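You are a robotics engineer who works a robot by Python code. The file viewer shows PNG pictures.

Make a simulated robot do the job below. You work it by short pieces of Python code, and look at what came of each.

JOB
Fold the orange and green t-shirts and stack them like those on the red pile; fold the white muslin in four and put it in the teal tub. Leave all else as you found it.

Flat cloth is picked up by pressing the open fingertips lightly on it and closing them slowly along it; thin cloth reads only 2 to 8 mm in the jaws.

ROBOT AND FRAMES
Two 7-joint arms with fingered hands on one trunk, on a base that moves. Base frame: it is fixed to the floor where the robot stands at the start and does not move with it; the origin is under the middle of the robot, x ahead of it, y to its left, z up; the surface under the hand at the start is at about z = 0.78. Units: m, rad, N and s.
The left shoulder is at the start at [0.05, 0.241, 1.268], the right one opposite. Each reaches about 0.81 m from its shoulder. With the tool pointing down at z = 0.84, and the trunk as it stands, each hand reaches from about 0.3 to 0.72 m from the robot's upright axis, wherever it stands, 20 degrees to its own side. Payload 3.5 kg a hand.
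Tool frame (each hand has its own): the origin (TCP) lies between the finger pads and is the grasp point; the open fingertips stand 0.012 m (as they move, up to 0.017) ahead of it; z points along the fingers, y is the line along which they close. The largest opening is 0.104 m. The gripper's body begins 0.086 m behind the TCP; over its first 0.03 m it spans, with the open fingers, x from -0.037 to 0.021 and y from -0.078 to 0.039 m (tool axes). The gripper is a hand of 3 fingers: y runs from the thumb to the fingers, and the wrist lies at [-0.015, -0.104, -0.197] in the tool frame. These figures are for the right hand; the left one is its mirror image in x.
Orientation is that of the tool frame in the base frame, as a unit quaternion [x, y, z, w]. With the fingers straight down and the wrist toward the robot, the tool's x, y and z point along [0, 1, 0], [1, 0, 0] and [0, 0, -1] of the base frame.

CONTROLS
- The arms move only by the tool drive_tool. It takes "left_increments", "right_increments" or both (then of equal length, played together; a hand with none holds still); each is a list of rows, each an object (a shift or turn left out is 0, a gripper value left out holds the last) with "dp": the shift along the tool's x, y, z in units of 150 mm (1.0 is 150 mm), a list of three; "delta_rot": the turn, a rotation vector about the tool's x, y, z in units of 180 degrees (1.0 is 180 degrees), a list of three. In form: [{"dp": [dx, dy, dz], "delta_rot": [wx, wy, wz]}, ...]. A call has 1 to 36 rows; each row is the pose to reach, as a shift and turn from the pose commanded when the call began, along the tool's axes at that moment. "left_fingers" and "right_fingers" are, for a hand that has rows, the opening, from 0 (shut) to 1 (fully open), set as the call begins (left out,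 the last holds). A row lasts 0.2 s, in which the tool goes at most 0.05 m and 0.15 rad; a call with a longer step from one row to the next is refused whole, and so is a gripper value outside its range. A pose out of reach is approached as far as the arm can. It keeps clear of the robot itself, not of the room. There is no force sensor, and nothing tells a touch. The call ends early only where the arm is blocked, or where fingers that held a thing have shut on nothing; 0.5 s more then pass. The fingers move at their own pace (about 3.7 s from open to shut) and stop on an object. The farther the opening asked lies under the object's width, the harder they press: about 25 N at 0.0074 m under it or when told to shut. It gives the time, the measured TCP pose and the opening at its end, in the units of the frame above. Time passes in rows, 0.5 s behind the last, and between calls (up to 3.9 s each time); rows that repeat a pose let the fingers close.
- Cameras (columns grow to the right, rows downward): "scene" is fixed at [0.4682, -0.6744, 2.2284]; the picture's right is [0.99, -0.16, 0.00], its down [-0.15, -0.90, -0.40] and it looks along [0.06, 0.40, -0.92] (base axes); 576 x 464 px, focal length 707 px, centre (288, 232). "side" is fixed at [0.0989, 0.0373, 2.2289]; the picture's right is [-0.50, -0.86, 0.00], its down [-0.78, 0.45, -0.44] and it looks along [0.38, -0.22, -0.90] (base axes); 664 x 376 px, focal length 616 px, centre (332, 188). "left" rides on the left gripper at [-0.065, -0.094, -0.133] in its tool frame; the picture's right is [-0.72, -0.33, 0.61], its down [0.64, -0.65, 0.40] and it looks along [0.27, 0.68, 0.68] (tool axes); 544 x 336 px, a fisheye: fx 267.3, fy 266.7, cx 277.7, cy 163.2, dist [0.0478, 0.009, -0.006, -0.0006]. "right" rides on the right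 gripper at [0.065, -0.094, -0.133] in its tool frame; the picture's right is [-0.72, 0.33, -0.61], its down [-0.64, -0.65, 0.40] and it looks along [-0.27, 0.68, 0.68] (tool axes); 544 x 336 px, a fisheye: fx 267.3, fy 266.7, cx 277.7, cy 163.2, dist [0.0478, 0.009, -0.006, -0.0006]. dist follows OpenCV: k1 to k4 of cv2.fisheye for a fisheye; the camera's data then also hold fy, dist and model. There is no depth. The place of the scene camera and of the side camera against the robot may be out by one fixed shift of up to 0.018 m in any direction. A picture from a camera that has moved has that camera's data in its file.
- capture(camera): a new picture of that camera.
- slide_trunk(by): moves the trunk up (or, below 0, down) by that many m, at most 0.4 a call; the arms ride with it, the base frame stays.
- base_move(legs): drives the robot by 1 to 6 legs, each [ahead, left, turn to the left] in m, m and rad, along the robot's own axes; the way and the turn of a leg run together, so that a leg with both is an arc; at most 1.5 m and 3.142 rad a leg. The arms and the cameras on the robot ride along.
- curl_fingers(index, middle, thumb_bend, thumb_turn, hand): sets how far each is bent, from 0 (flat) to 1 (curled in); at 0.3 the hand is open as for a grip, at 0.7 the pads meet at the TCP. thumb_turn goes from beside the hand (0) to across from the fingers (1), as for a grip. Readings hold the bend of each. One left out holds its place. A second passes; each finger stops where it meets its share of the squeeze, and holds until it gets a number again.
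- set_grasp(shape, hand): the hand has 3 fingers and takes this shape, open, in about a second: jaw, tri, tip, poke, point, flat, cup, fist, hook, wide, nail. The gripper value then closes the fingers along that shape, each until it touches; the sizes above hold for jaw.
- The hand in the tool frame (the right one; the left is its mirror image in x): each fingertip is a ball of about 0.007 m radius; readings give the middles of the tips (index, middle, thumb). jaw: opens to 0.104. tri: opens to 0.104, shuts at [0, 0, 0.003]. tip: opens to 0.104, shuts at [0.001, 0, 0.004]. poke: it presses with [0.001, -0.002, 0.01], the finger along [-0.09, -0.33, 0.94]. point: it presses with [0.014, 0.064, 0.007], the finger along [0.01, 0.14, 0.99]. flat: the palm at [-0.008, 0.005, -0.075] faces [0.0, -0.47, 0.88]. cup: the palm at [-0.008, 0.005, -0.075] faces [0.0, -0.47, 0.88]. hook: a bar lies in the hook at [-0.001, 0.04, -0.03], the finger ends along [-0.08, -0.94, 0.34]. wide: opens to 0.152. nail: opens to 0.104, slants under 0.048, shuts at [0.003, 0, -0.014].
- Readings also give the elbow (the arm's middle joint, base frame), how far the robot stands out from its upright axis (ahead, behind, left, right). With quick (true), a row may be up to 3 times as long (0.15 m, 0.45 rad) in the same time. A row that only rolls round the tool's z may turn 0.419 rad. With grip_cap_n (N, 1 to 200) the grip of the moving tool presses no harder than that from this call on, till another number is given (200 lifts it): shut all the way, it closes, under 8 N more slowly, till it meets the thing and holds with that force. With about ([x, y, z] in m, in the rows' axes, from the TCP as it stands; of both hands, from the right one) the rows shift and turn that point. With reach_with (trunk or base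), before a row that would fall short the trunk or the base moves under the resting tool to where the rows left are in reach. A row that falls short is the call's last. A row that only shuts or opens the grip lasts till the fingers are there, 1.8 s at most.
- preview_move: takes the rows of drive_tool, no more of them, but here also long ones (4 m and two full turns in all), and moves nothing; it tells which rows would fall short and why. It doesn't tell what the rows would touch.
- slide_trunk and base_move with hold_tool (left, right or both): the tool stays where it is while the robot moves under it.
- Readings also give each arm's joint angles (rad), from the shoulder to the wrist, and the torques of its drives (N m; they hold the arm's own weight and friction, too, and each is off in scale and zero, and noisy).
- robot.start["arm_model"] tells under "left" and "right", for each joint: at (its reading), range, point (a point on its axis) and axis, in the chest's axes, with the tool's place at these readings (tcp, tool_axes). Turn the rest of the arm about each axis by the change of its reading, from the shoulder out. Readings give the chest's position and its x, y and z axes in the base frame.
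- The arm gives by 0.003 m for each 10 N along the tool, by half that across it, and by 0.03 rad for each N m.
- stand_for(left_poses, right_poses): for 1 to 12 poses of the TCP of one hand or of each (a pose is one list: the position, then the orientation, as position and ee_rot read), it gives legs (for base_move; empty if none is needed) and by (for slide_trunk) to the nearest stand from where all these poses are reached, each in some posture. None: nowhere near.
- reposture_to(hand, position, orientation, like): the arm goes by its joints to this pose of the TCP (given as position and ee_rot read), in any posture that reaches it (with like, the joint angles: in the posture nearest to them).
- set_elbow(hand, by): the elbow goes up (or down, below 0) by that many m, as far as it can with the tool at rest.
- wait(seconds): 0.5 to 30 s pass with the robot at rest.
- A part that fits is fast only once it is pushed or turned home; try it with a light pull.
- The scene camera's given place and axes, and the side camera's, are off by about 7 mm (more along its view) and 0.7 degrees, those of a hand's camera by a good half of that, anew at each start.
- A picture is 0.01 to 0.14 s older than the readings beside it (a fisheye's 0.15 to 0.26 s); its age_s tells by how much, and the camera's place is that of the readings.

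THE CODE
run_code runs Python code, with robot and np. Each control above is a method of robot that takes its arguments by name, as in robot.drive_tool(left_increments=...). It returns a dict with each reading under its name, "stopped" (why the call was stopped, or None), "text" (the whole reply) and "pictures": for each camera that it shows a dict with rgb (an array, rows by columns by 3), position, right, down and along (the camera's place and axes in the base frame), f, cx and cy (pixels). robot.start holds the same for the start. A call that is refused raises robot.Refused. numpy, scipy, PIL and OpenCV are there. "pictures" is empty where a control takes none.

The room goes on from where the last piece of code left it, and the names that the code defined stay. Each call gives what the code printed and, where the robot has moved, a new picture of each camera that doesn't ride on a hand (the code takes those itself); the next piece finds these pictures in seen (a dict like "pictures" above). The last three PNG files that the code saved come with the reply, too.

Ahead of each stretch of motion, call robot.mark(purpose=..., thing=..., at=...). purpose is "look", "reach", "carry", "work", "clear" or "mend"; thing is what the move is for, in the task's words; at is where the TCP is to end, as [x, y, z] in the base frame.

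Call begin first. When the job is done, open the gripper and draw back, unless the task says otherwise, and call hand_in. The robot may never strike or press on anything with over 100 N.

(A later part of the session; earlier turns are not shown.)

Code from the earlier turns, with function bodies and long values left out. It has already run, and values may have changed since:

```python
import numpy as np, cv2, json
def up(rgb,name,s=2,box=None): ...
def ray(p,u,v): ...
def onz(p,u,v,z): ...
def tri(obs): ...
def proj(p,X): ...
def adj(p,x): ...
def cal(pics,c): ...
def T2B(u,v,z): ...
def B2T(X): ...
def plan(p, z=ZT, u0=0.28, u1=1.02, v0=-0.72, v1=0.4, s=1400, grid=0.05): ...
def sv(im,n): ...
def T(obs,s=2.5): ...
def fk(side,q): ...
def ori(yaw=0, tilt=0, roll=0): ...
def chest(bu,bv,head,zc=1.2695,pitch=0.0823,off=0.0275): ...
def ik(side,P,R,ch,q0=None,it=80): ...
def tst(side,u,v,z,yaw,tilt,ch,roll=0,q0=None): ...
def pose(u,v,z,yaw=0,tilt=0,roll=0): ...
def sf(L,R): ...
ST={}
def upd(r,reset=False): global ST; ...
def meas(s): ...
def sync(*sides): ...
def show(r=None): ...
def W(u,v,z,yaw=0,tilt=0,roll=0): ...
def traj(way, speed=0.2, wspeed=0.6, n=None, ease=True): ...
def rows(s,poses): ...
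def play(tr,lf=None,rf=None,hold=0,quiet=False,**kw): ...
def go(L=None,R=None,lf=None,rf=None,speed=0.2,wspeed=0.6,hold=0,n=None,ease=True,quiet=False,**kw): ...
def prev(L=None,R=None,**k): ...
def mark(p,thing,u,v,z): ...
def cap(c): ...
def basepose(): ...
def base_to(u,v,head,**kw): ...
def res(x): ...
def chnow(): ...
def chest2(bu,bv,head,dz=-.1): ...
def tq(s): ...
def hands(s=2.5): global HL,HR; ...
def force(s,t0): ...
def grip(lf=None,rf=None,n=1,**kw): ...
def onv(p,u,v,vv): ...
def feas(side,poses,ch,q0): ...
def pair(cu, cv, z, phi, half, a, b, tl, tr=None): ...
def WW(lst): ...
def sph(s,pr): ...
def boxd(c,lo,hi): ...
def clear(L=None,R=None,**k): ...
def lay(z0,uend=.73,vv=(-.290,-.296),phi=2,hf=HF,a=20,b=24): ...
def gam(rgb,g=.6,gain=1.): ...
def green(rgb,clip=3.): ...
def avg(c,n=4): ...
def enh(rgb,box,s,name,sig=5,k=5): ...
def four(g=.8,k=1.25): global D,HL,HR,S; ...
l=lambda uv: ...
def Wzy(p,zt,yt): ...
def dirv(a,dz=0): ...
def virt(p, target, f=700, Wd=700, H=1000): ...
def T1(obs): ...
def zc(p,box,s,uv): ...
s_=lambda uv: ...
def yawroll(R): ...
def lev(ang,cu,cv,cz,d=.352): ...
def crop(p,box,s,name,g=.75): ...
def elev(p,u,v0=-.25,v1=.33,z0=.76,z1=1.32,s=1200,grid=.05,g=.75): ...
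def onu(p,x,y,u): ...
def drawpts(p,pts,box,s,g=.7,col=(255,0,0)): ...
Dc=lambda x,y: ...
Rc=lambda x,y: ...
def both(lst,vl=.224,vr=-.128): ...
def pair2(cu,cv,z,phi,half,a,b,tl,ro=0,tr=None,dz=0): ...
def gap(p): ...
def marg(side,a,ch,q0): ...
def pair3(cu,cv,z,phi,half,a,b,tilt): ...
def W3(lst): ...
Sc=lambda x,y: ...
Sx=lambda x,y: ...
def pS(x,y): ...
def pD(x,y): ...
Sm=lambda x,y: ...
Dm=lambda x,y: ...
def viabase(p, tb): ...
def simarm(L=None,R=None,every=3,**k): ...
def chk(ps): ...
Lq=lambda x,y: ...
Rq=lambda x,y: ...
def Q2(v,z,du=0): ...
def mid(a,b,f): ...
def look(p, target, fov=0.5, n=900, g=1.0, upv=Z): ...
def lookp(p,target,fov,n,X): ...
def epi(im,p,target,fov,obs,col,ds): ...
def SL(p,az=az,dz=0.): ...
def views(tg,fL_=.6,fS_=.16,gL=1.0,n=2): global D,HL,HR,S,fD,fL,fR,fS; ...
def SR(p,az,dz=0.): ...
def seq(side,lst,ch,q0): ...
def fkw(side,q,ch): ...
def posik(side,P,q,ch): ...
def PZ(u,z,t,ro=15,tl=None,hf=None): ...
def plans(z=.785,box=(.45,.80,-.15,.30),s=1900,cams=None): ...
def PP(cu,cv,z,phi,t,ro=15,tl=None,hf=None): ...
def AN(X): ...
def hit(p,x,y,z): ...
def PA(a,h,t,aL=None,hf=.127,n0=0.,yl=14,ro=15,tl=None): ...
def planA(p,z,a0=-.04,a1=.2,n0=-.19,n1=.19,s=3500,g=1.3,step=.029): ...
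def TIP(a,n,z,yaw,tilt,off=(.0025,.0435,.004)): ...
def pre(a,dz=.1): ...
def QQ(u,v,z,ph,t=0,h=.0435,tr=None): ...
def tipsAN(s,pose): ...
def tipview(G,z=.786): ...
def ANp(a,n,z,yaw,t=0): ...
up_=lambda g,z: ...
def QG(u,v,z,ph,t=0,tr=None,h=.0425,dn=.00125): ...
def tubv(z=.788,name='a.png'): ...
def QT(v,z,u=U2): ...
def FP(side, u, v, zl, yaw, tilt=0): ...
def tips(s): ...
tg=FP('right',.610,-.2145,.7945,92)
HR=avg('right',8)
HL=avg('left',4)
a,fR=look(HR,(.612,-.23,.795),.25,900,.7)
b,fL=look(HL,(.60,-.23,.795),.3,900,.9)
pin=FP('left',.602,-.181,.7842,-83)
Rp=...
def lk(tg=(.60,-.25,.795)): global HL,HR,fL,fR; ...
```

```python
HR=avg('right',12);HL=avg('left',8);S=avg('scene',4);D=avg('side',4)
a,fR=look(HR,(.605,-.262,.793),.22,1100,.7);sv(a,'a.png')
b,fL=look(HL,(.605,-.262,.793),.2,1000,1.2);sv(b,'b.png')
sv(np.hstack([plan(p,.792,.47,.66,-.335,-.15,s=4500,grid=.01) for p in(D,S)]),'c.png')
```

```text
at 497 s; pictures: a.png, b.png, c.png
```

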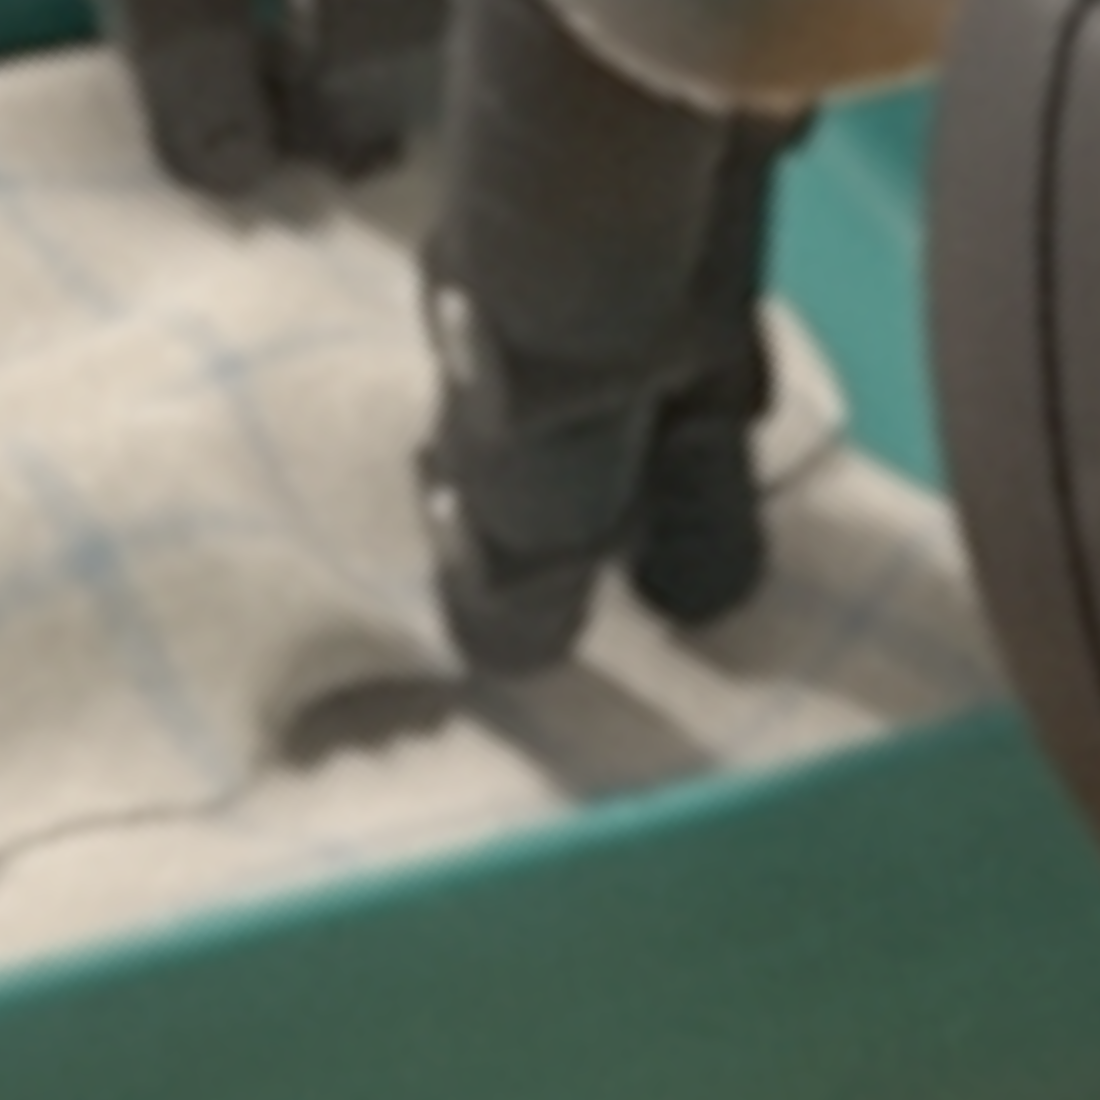

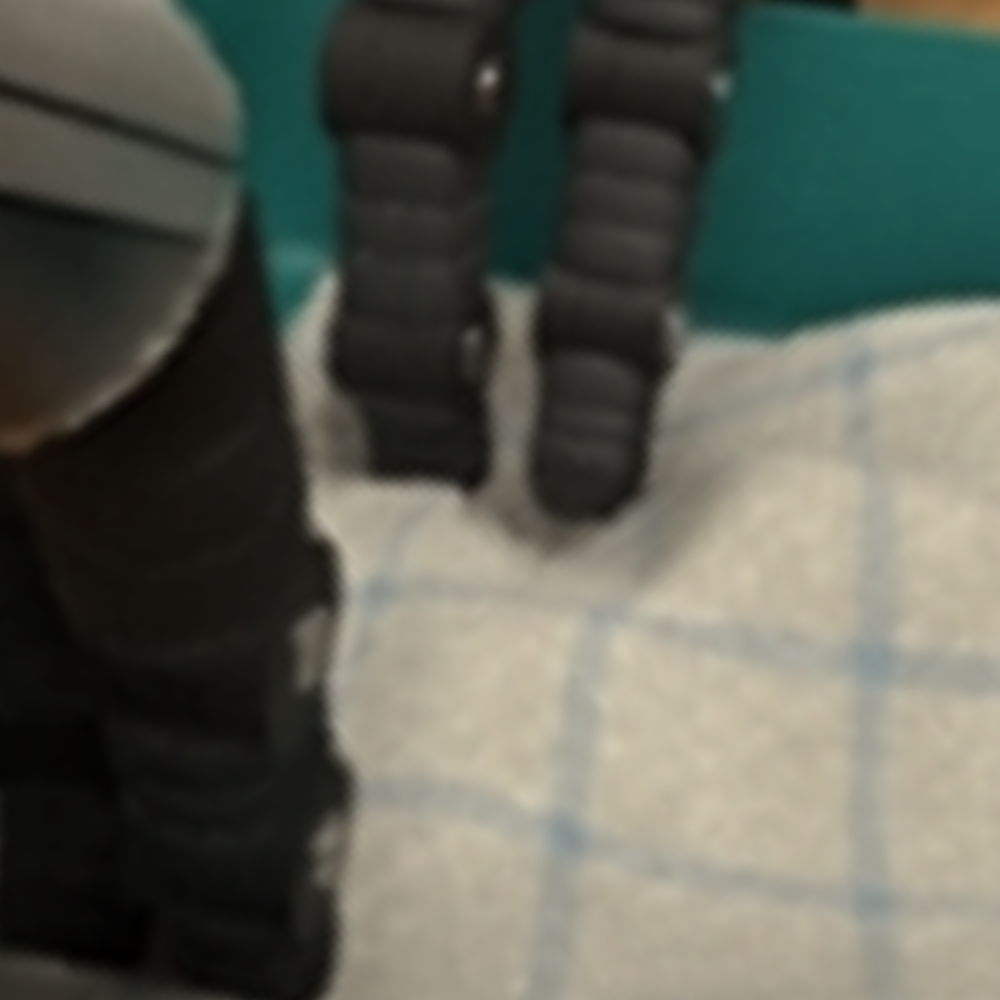

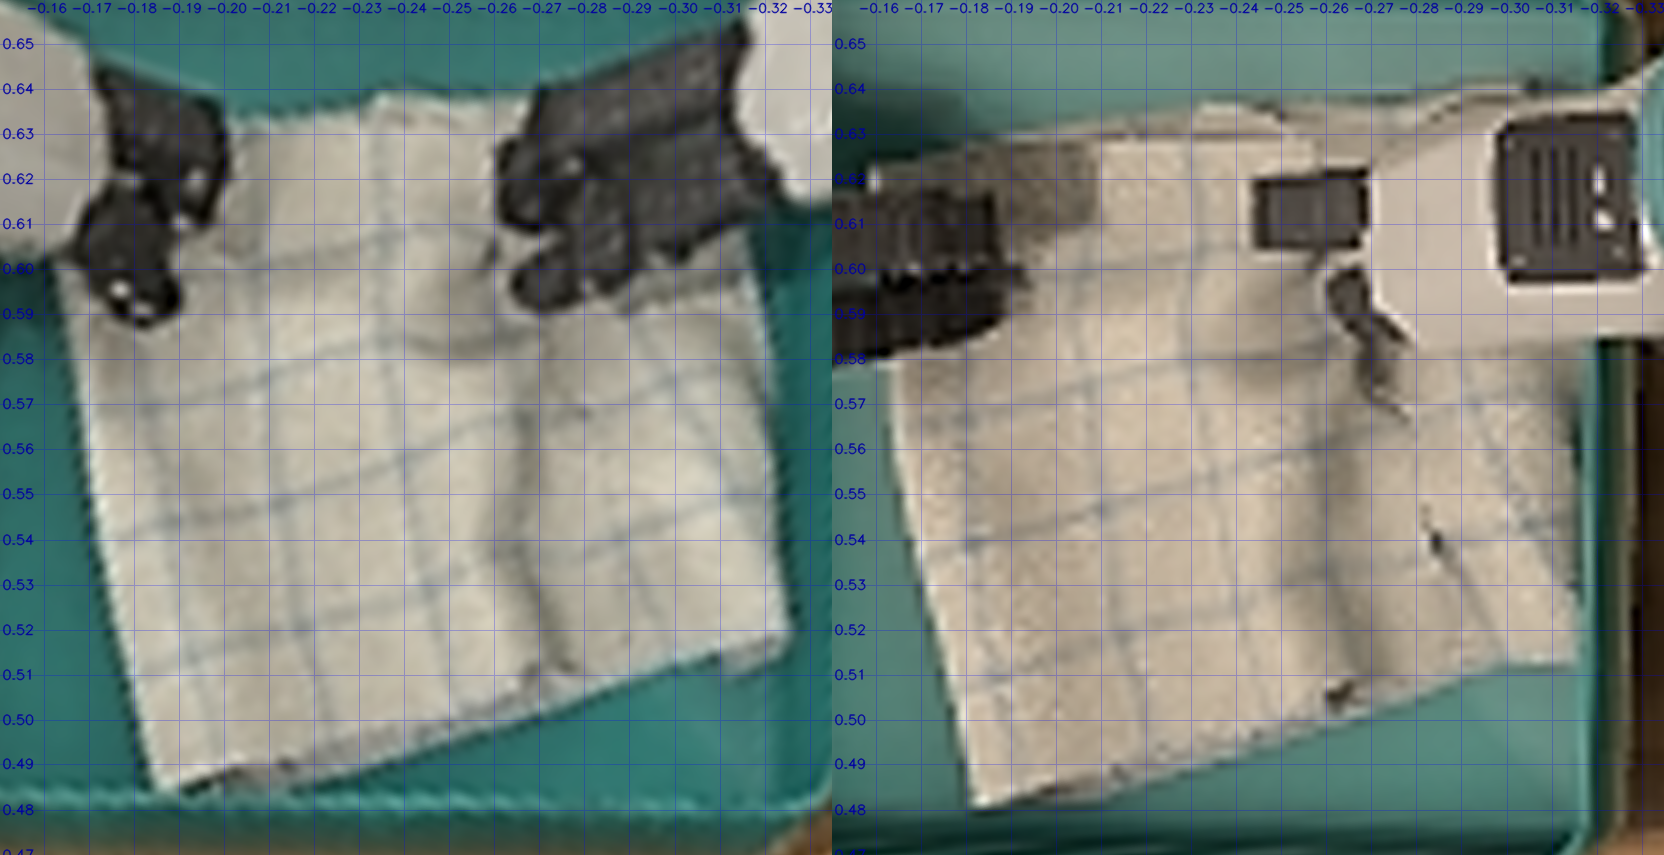

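```python
Rp=[FP('right',.603,-.268,.802,92),FP('right',.591,-.258,.8035,94),FP('right',.589,-.256,.7862,94),FP('right',.593,-.287,.7862,94)]
mark('work','white muslin',*B2T(Rp[-1][0]))
go([pin]*4,Rp,speed=[.05,.05,.035,.028])
for s in('left','right'): print(ST[s+'_fingertips'],ST[s+'_joint torques'],ST[s+'_bend'])
print(tips('left').round(4),tips('right').round(4))
def lk2(tg=(.58,-.26,.795)):
    global HR,HL,S,D,fR,fL
    HR=avg('right',6);HL=avg('left',4);S=avg('scene',3);D=avg('side',3)
    a,fR=look(HR,tg,.38,900,.7);b,fL=look(HL,tg,.38,900,1.);sv(np.hstack([b,a]),'a.png')
    sv(np.hstack([plan(p,.791,.47,.66,-.335,-.15,s=4500,grid=.02) for p in(D,S)]),'b.png')
lk2()
```

```text
t 499.9 stopped None
  left T [ 0.5933 -0.1238  0.7964] d [ 1.  -1.1  1.7] drot [-0.01   0.    -0.002] open 0.1015 elb [0.54 0.24 1.1 ] q [ 1.52  0.37 -1.88  1.6   1.31 -0.54  0.06]
  right T [ 0.5953 -0.3446  0.7962] d [ 0.7  1.5 -0.5] drot [-0.004 -0.006 -0.007] open 0.1213 elb [ 0.34 -0.46  1.02] q [ 1.03  0.64 -0.87  1.16  1.63 -1.5  -1.53]
[[-0.0063, 0.0597, 0.003], [0.0111, 0.0586, 0.0036], [-0.0005, -0.0599, 0.0022]] [13.21, 1.59, 4.75, 1.05, 0.3, -0.01, -0.07] [0.3, 0.3, 0.3, 0.97]
[[0.0058, 0.0585, 0.0032], [-0.0113, 0.0629, 0.0022], [-0.003, -0.0768, -0.0071]] [13.28, 3.67, 3.8, 1.78, -0.09, 0.04, -0.04] [0.3, 0.28, 0.0, 0.97]
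[[ 0.5945 -0.1839  0.794 ]
 [ 0.6116 -0.1806  0.7934]
 [ 0.5854 -0.0645  0.7936]] [[ 0.585  -0.2867  0.7932]
 [ 0.6018 -0.281   0.7943]
 [ 0.6041 -0.4209  0.803 ]]
at 500 s; pictures: scene, side, a.png, b.png
```

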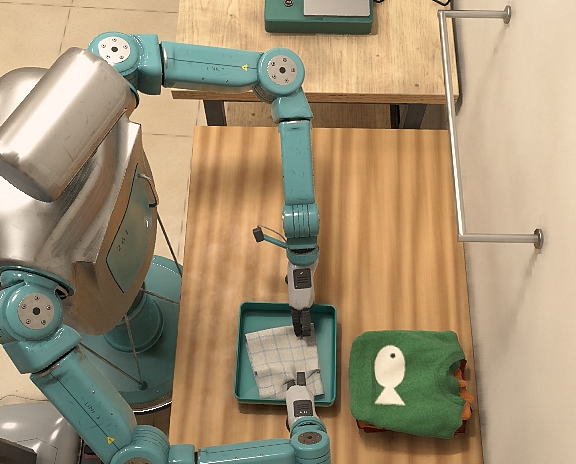

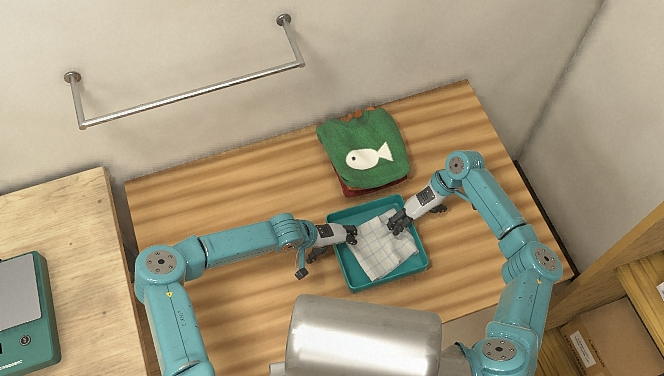

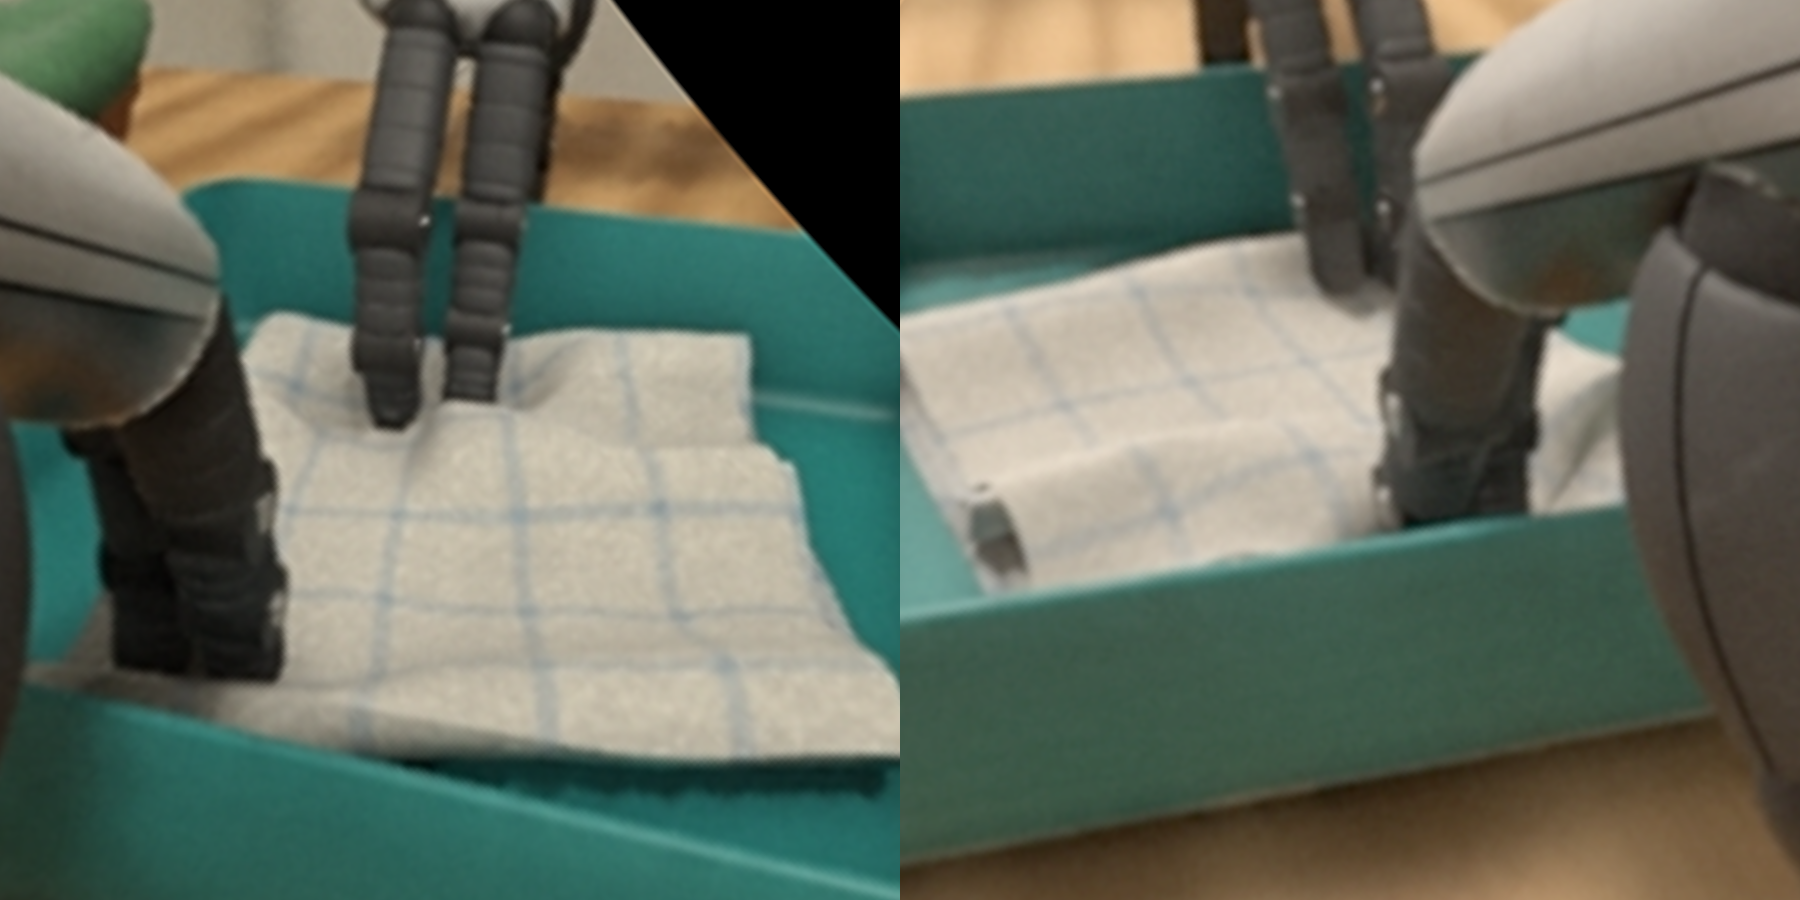

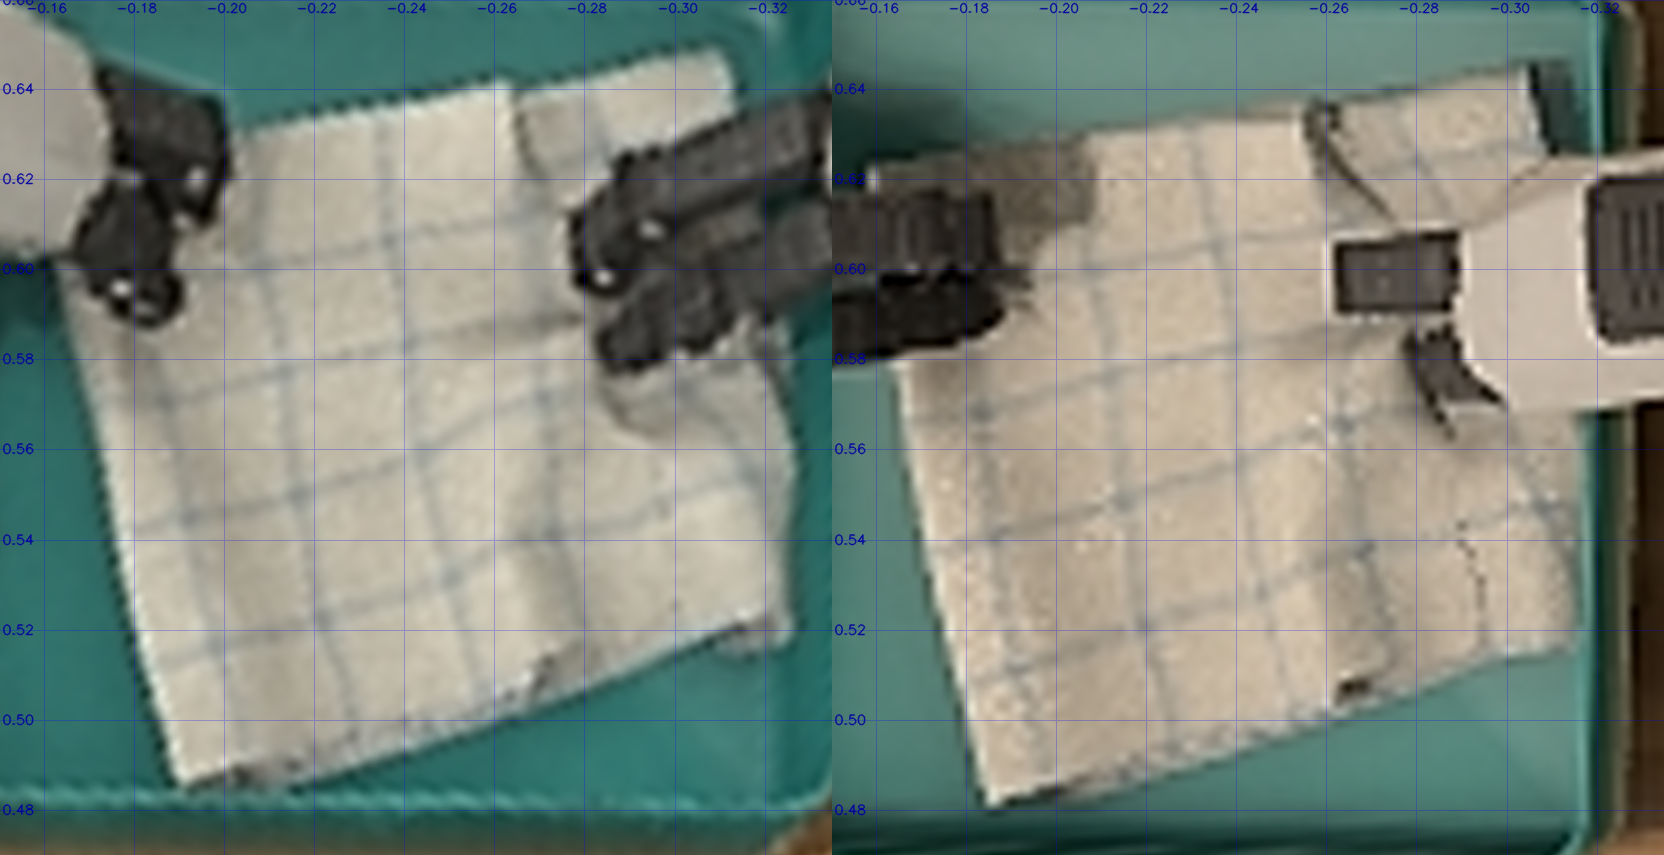

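```python
Rp=[FP('right',.593,-.287,.797,94),FP('right',.598,-.293,.806,94)]
mark('work','white muslin',*B2T(Rp[-1][0]))
go([pin]*2,Rp,speed=.04)
print(tips('left').round(4),tips('right').round(4))
lk2()
c,fR=look(HR,(.625,-.262,.797),.2,700,.7);d,fL=look(HL,(.625,-.262,.797),.15,700,1.1);e,fS=look(S,(.62,-.262,.797),.03,700,1.);sv(np.hstack([d,c,e]),'c.png')
```

```text
t 501.2 stopped None
  left T [ 0.5934 -0.1238  0.7964] d [ 1.1 -1.1  1.7] drot [-0.01   0.    -0.002] open 0.1015 elb [0.54 0.24 1.1 ] q [ 1.52  0.37 -1.88  1.6   1.31 -0.54  0.06]
  right T [ 0.5999 -0.3509  0.816 ] d [ 0.3  1.1 -0.5] drot [ 0.002 -0.004 -0.007] open 0.121 elb [ 0.34 -0.47  1.02] q [ 1.06  0.65 -0.86  1.16  1.64 -1.54 -1.52]
[[ 0.5946 -0.1839  0.794 ]
 [ 0.6117 -0.1806  0.7934]
 [ 0.5855 -0.0645  0.7936]] [[ 0.5897 -0.2931  0.8127]
 [ 0.6065 -0.2905  0.8118]
 [ 0.6088 -0.4273  0.8232]]
at 501 s; pictures: scene, side, a.png, b.png
```

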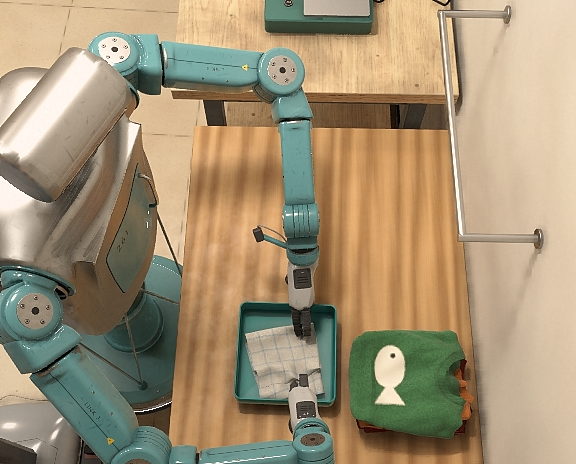

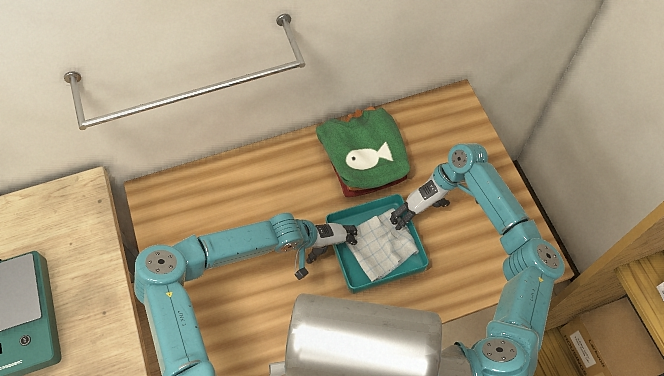

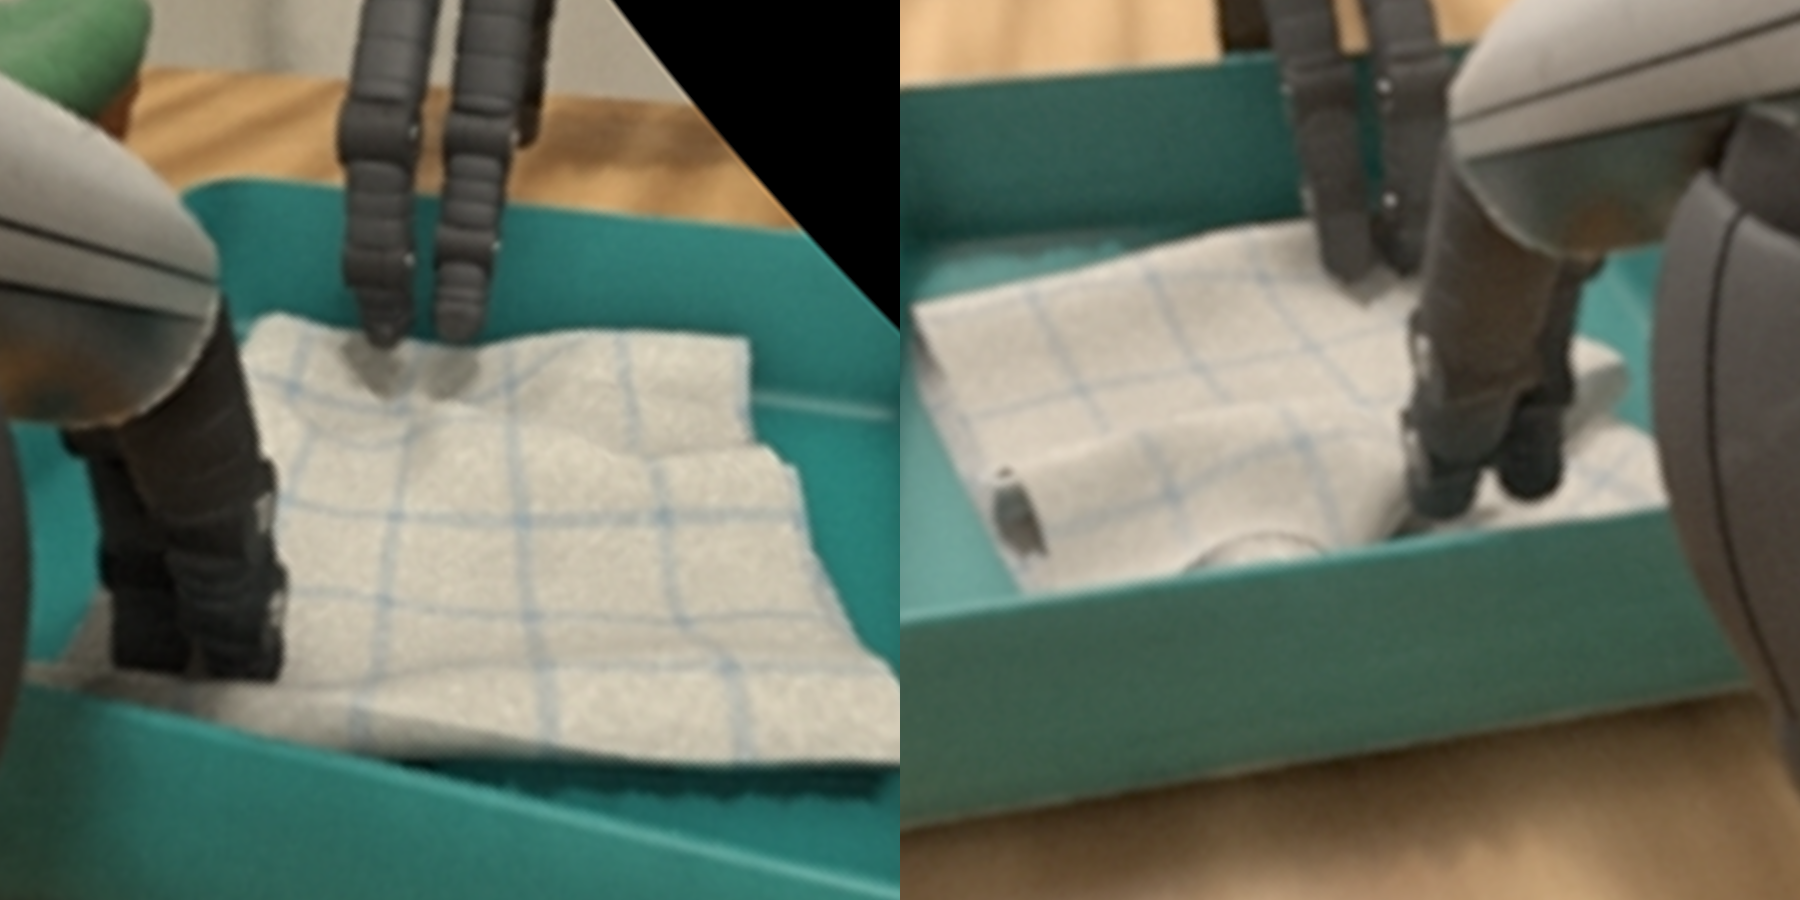

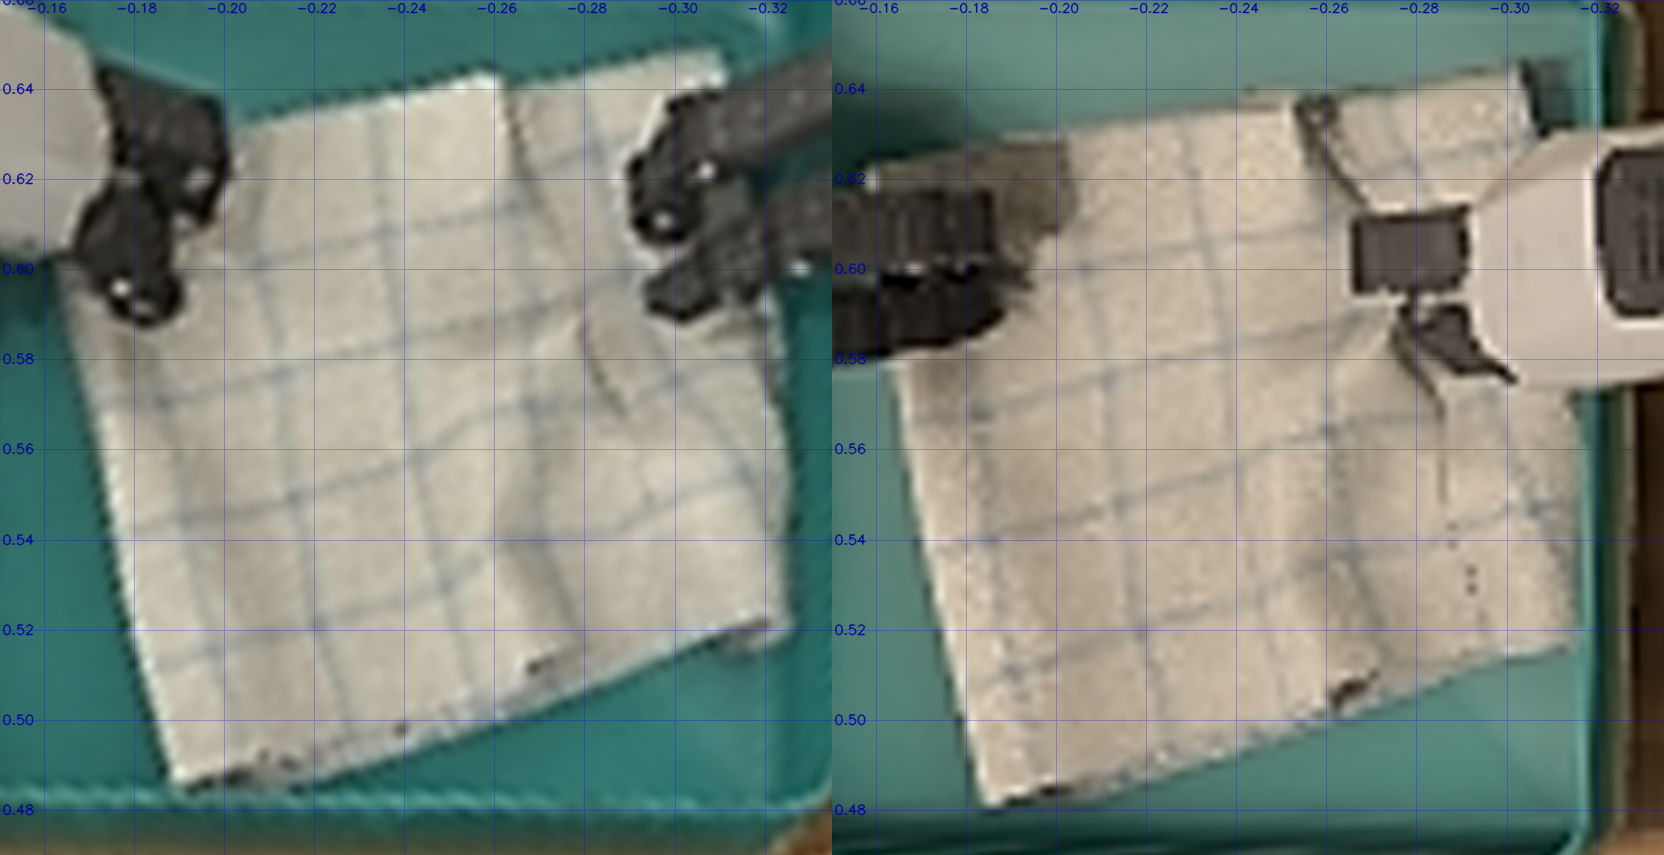

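```python
HR=avg('right',12);S=avg('scene',10);D=avg('side',10)
c,fR=look(HR,(.625,-.262,.797),.16,900,.7);e,fS=look(S,(.615,-.268,.797),.03,900,1.);sv(np.hstack([c,e]),'c.png')
d,fD=look(D,(.57,-.27,.795),.055,1100,1.2);sv(d,'a.png')
```

```text
at 501 s; pictures: c.png, a.png
```

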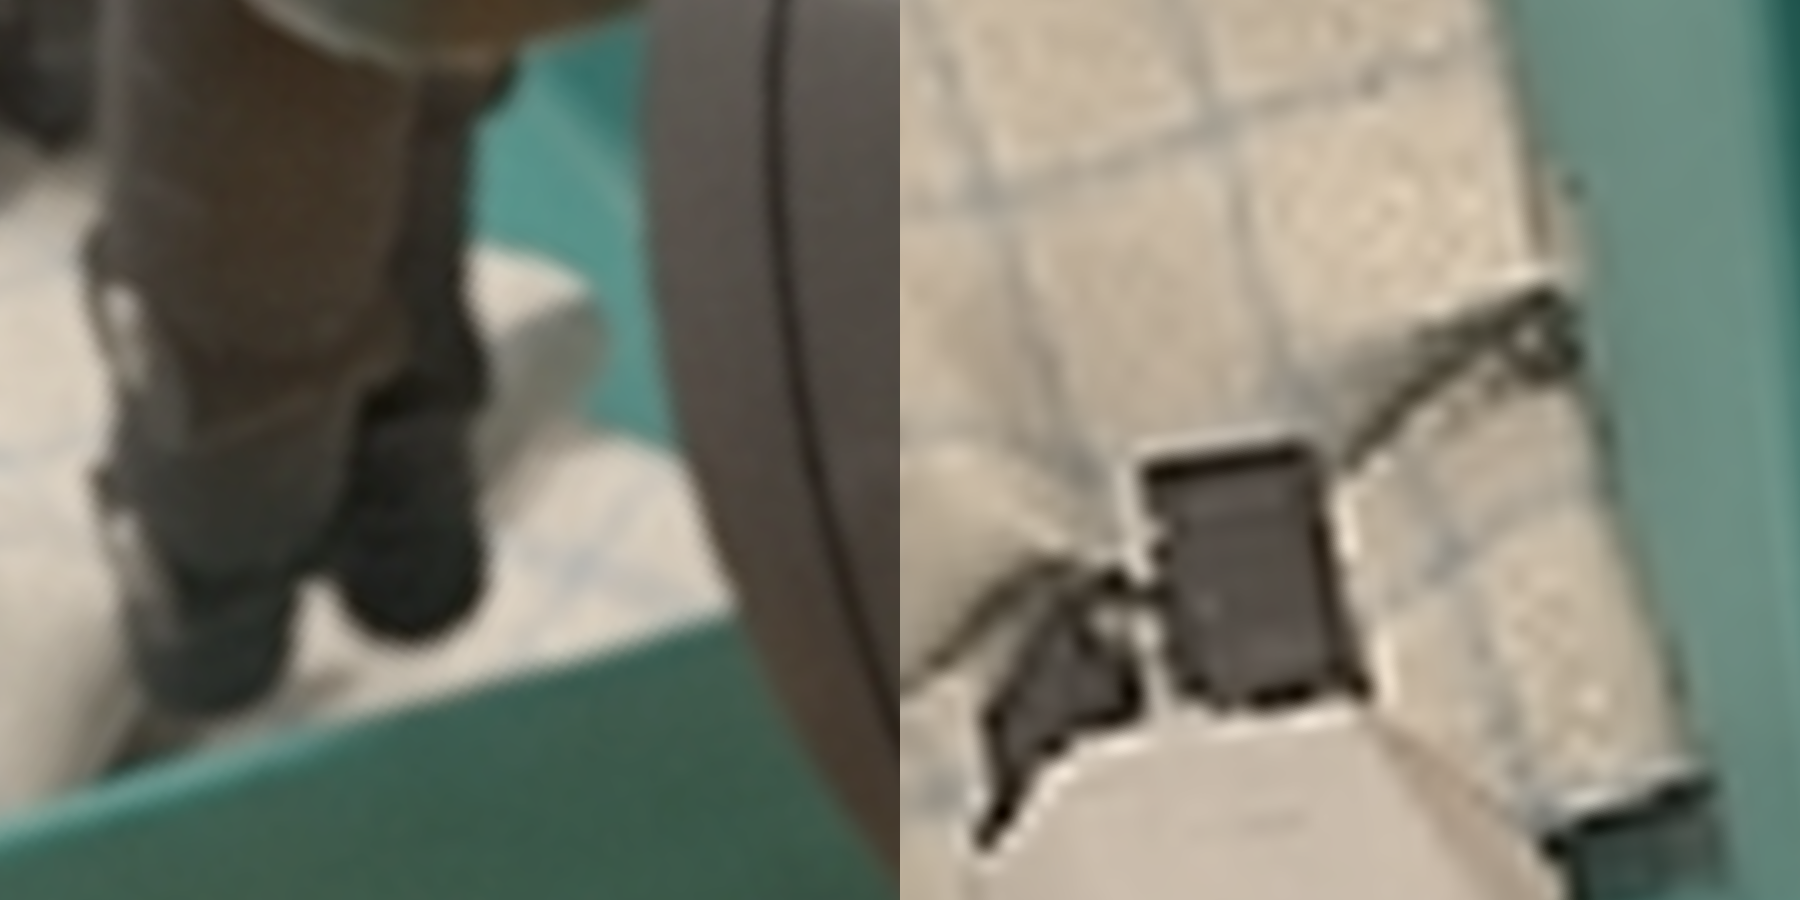

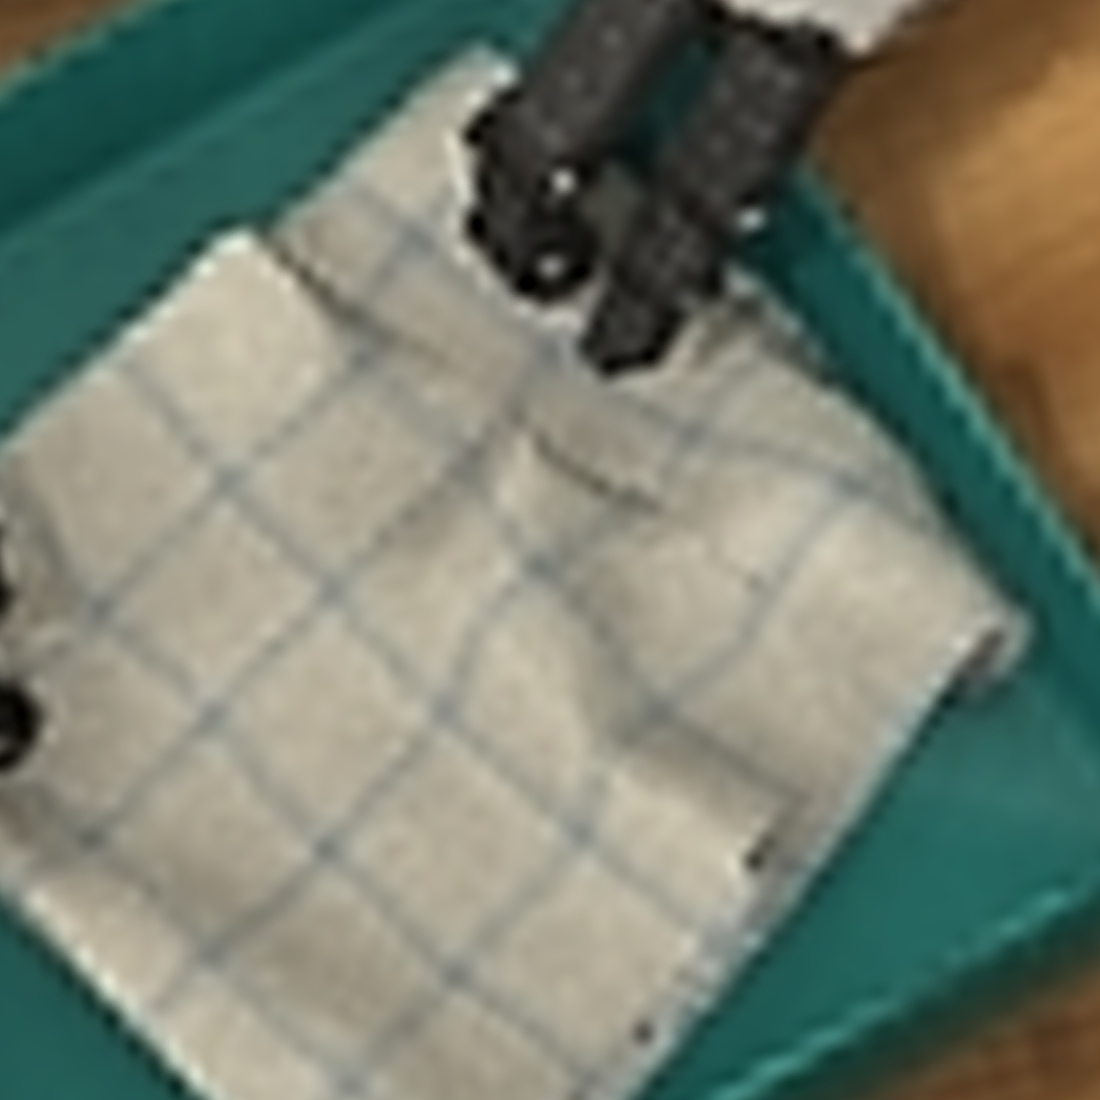

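```python
Rp=[FP('right',.630,-.286,.803,92),FP('right',.640,-.274,.7965,91),FP('right',.638,-.250,.7970,91),FP('right',.636,-.234,.7965,91)]
clear(None,Rp,speed=.04)
mark('work','white muslin',*B2T(Rp[-1][0]))
go([pin]*4,Rp,speed=[.06,.05,.03,.03])
print(tips('left').round(4),tips('right').round(4))
HR=avg('right',8);HL=avg('left',4);D=avg('side',4)
c,fR=look(HR,(.625,-.245,.797),.22,900,.7);d,fD=look(D,(.60,-.25,.795),.045,900,1.2);sv(np.hstack([c,d]),'a.png')
sv(plan(HR,.792,.52,.67,-.32,-.19,s=6000,grid=.01),'b.png')
```

```text
12 {'hands': (0.054, 11), 'r stack': (0.018, 6), 'r tubR': (-0.014, 10), 'r tubF': (0.007, 6)}
t 503.9 stopped None
  left T [ 0.5934 -0.1237  0.7966] d [ 1.1 -1.   1.9] drot [-0.012  0.    -0.002] open 0.1015 elb [0.54 0.24 1.1 ] q [ 1.53  0.37 -1.88  1.61  1.31 -0.54  0.06]
  right T [ 0.6347 -0.2918  0.8065] d [ 0.1  1.2 -0.5] drot [-0.002 -0.002 -0.007] open 0.121 elb [ 0.38 -0.43  1.02] q [ 1.12  0.5  -0.92  1.06  1.6  -1.45 -1.43]
[[ 0.5946 -0.1838  0.7943]
 [ 0.6117 -0.1805  0.7937]
 [ 0.5854 -0.0644  0.7937]] [[ 0.6274 -0.2335  0.8034]
 [ 0.6452 -0.2316  0.8029]
 [ 0.6395 -0.3685  0.8134]]
at 504 s; pictures: scene, side, a.png, b.png
```

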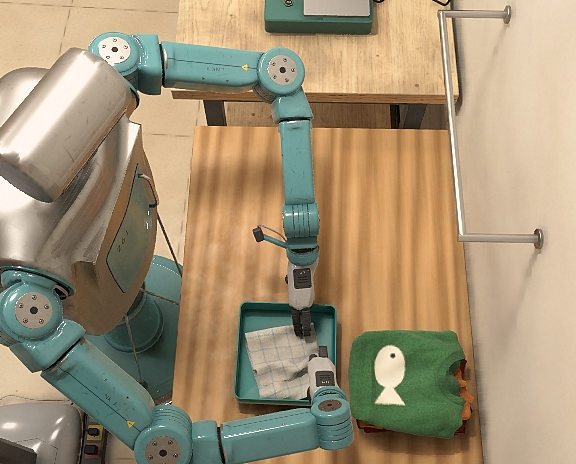

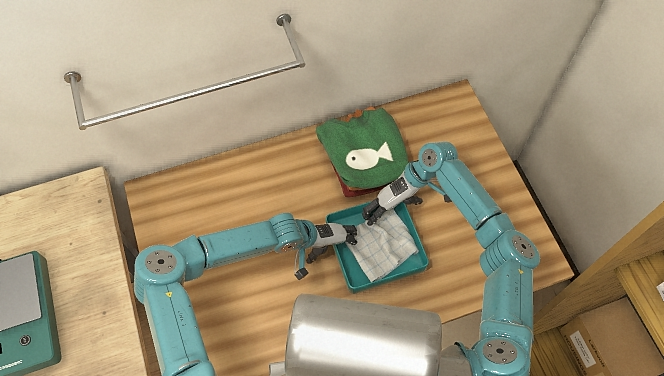

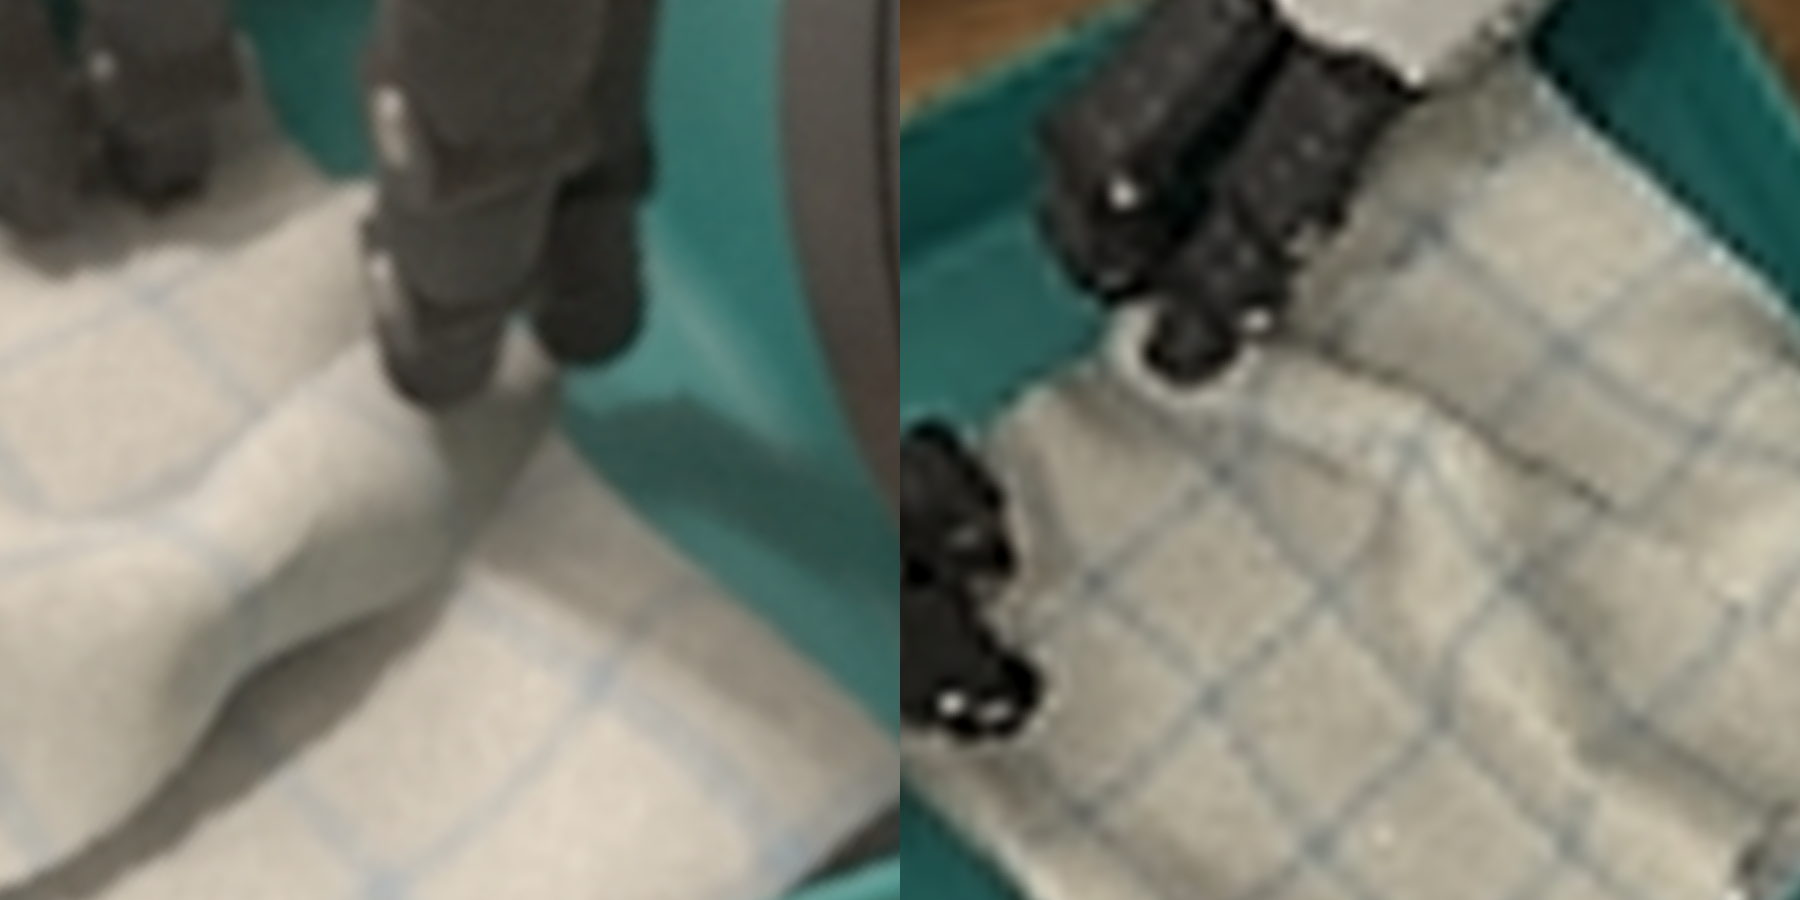

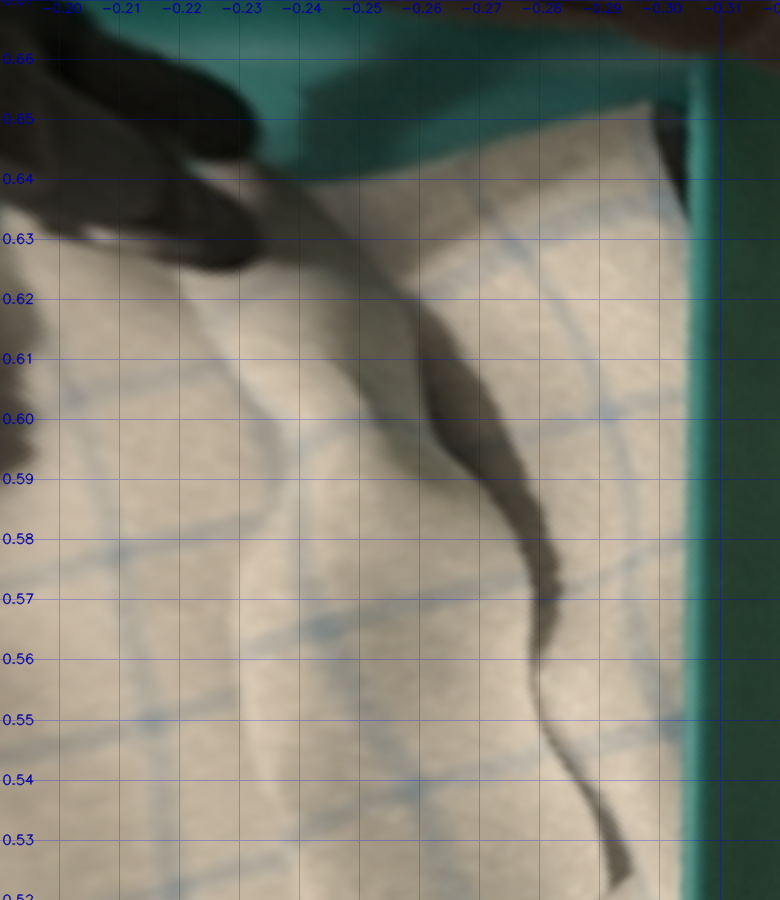

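```python
Lp=[FP('left',.602,-.181,.80,-83),FP('left',.595,-.170,.84,-83),FP('left',.575,-.135,.875,-80)]
Rp=[FP('right',.637,-.245,.806,91),FP('right',.632,-.252,.838,92),W(.622,-.295,.862,95)]
mark('reach','white muslin',.622,-.262,.803)
go(Lp,Rp,speed=.09,quiet=True)
go(None,[W(.621,-.272,.866,98),W(.621,-.266,.858,100)],rf=.34,speed=.018)
print(tips('left').round(4),tips('right').round(4),ST['right_bend'])
HR=avg('right',8);HL=avg('left',4);D=avg('side',4);S=avg('scene',4)
c,fR=look(HR,(.59,-.255,.797),.36,1000,.75);d,fD=look(D,(.58,-.25,.795),.065,1000,1.2);sv(np.hstack([c,d]),'a.png')
sv(np.hstack([plan(p,.791,.47,.67,-.335,-.15,s=4500,grid=.02) for p in(D,HR)]),'b.png')
```

```text
t 508.7 stopped None
  left T [ 0.5634 -0.0779  0.8851] d [ 1.1 -0.5 -0.4] drot [-0.004  0.006  0.002] open 0.1012 elb [0.54 0.3  1.15] q [ 1.7   0.58 -1.83  1.98  1.24 -0.7   0.31]
  right T [ 0.6214 -0.265   0.8567] d [ 0.4  1.  -1.3] drot [ 0.002 -0.006  0.002] open 0.0346 elb [ 0.38 -0.43  1.03] q [ 1.17  0.49 -0.92  1.21  1.62 -1.57 -1.37]
[[ 0.5674 -0.1378  0.8823]
 [ 0.5844 -0.1337  0.8818]
 [ 0.5526 -0.0189  0.8827]] [[ 0.6111 -0.2412  0.8521]
 [ 0.6283 -0.2395  0.8521]
 [ 0.6257 -0.2897  0.8544]] [0.56, 0.57, 0.57, 1.0]
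at 509 s; pictures: scene, side, a.png, b.png
```

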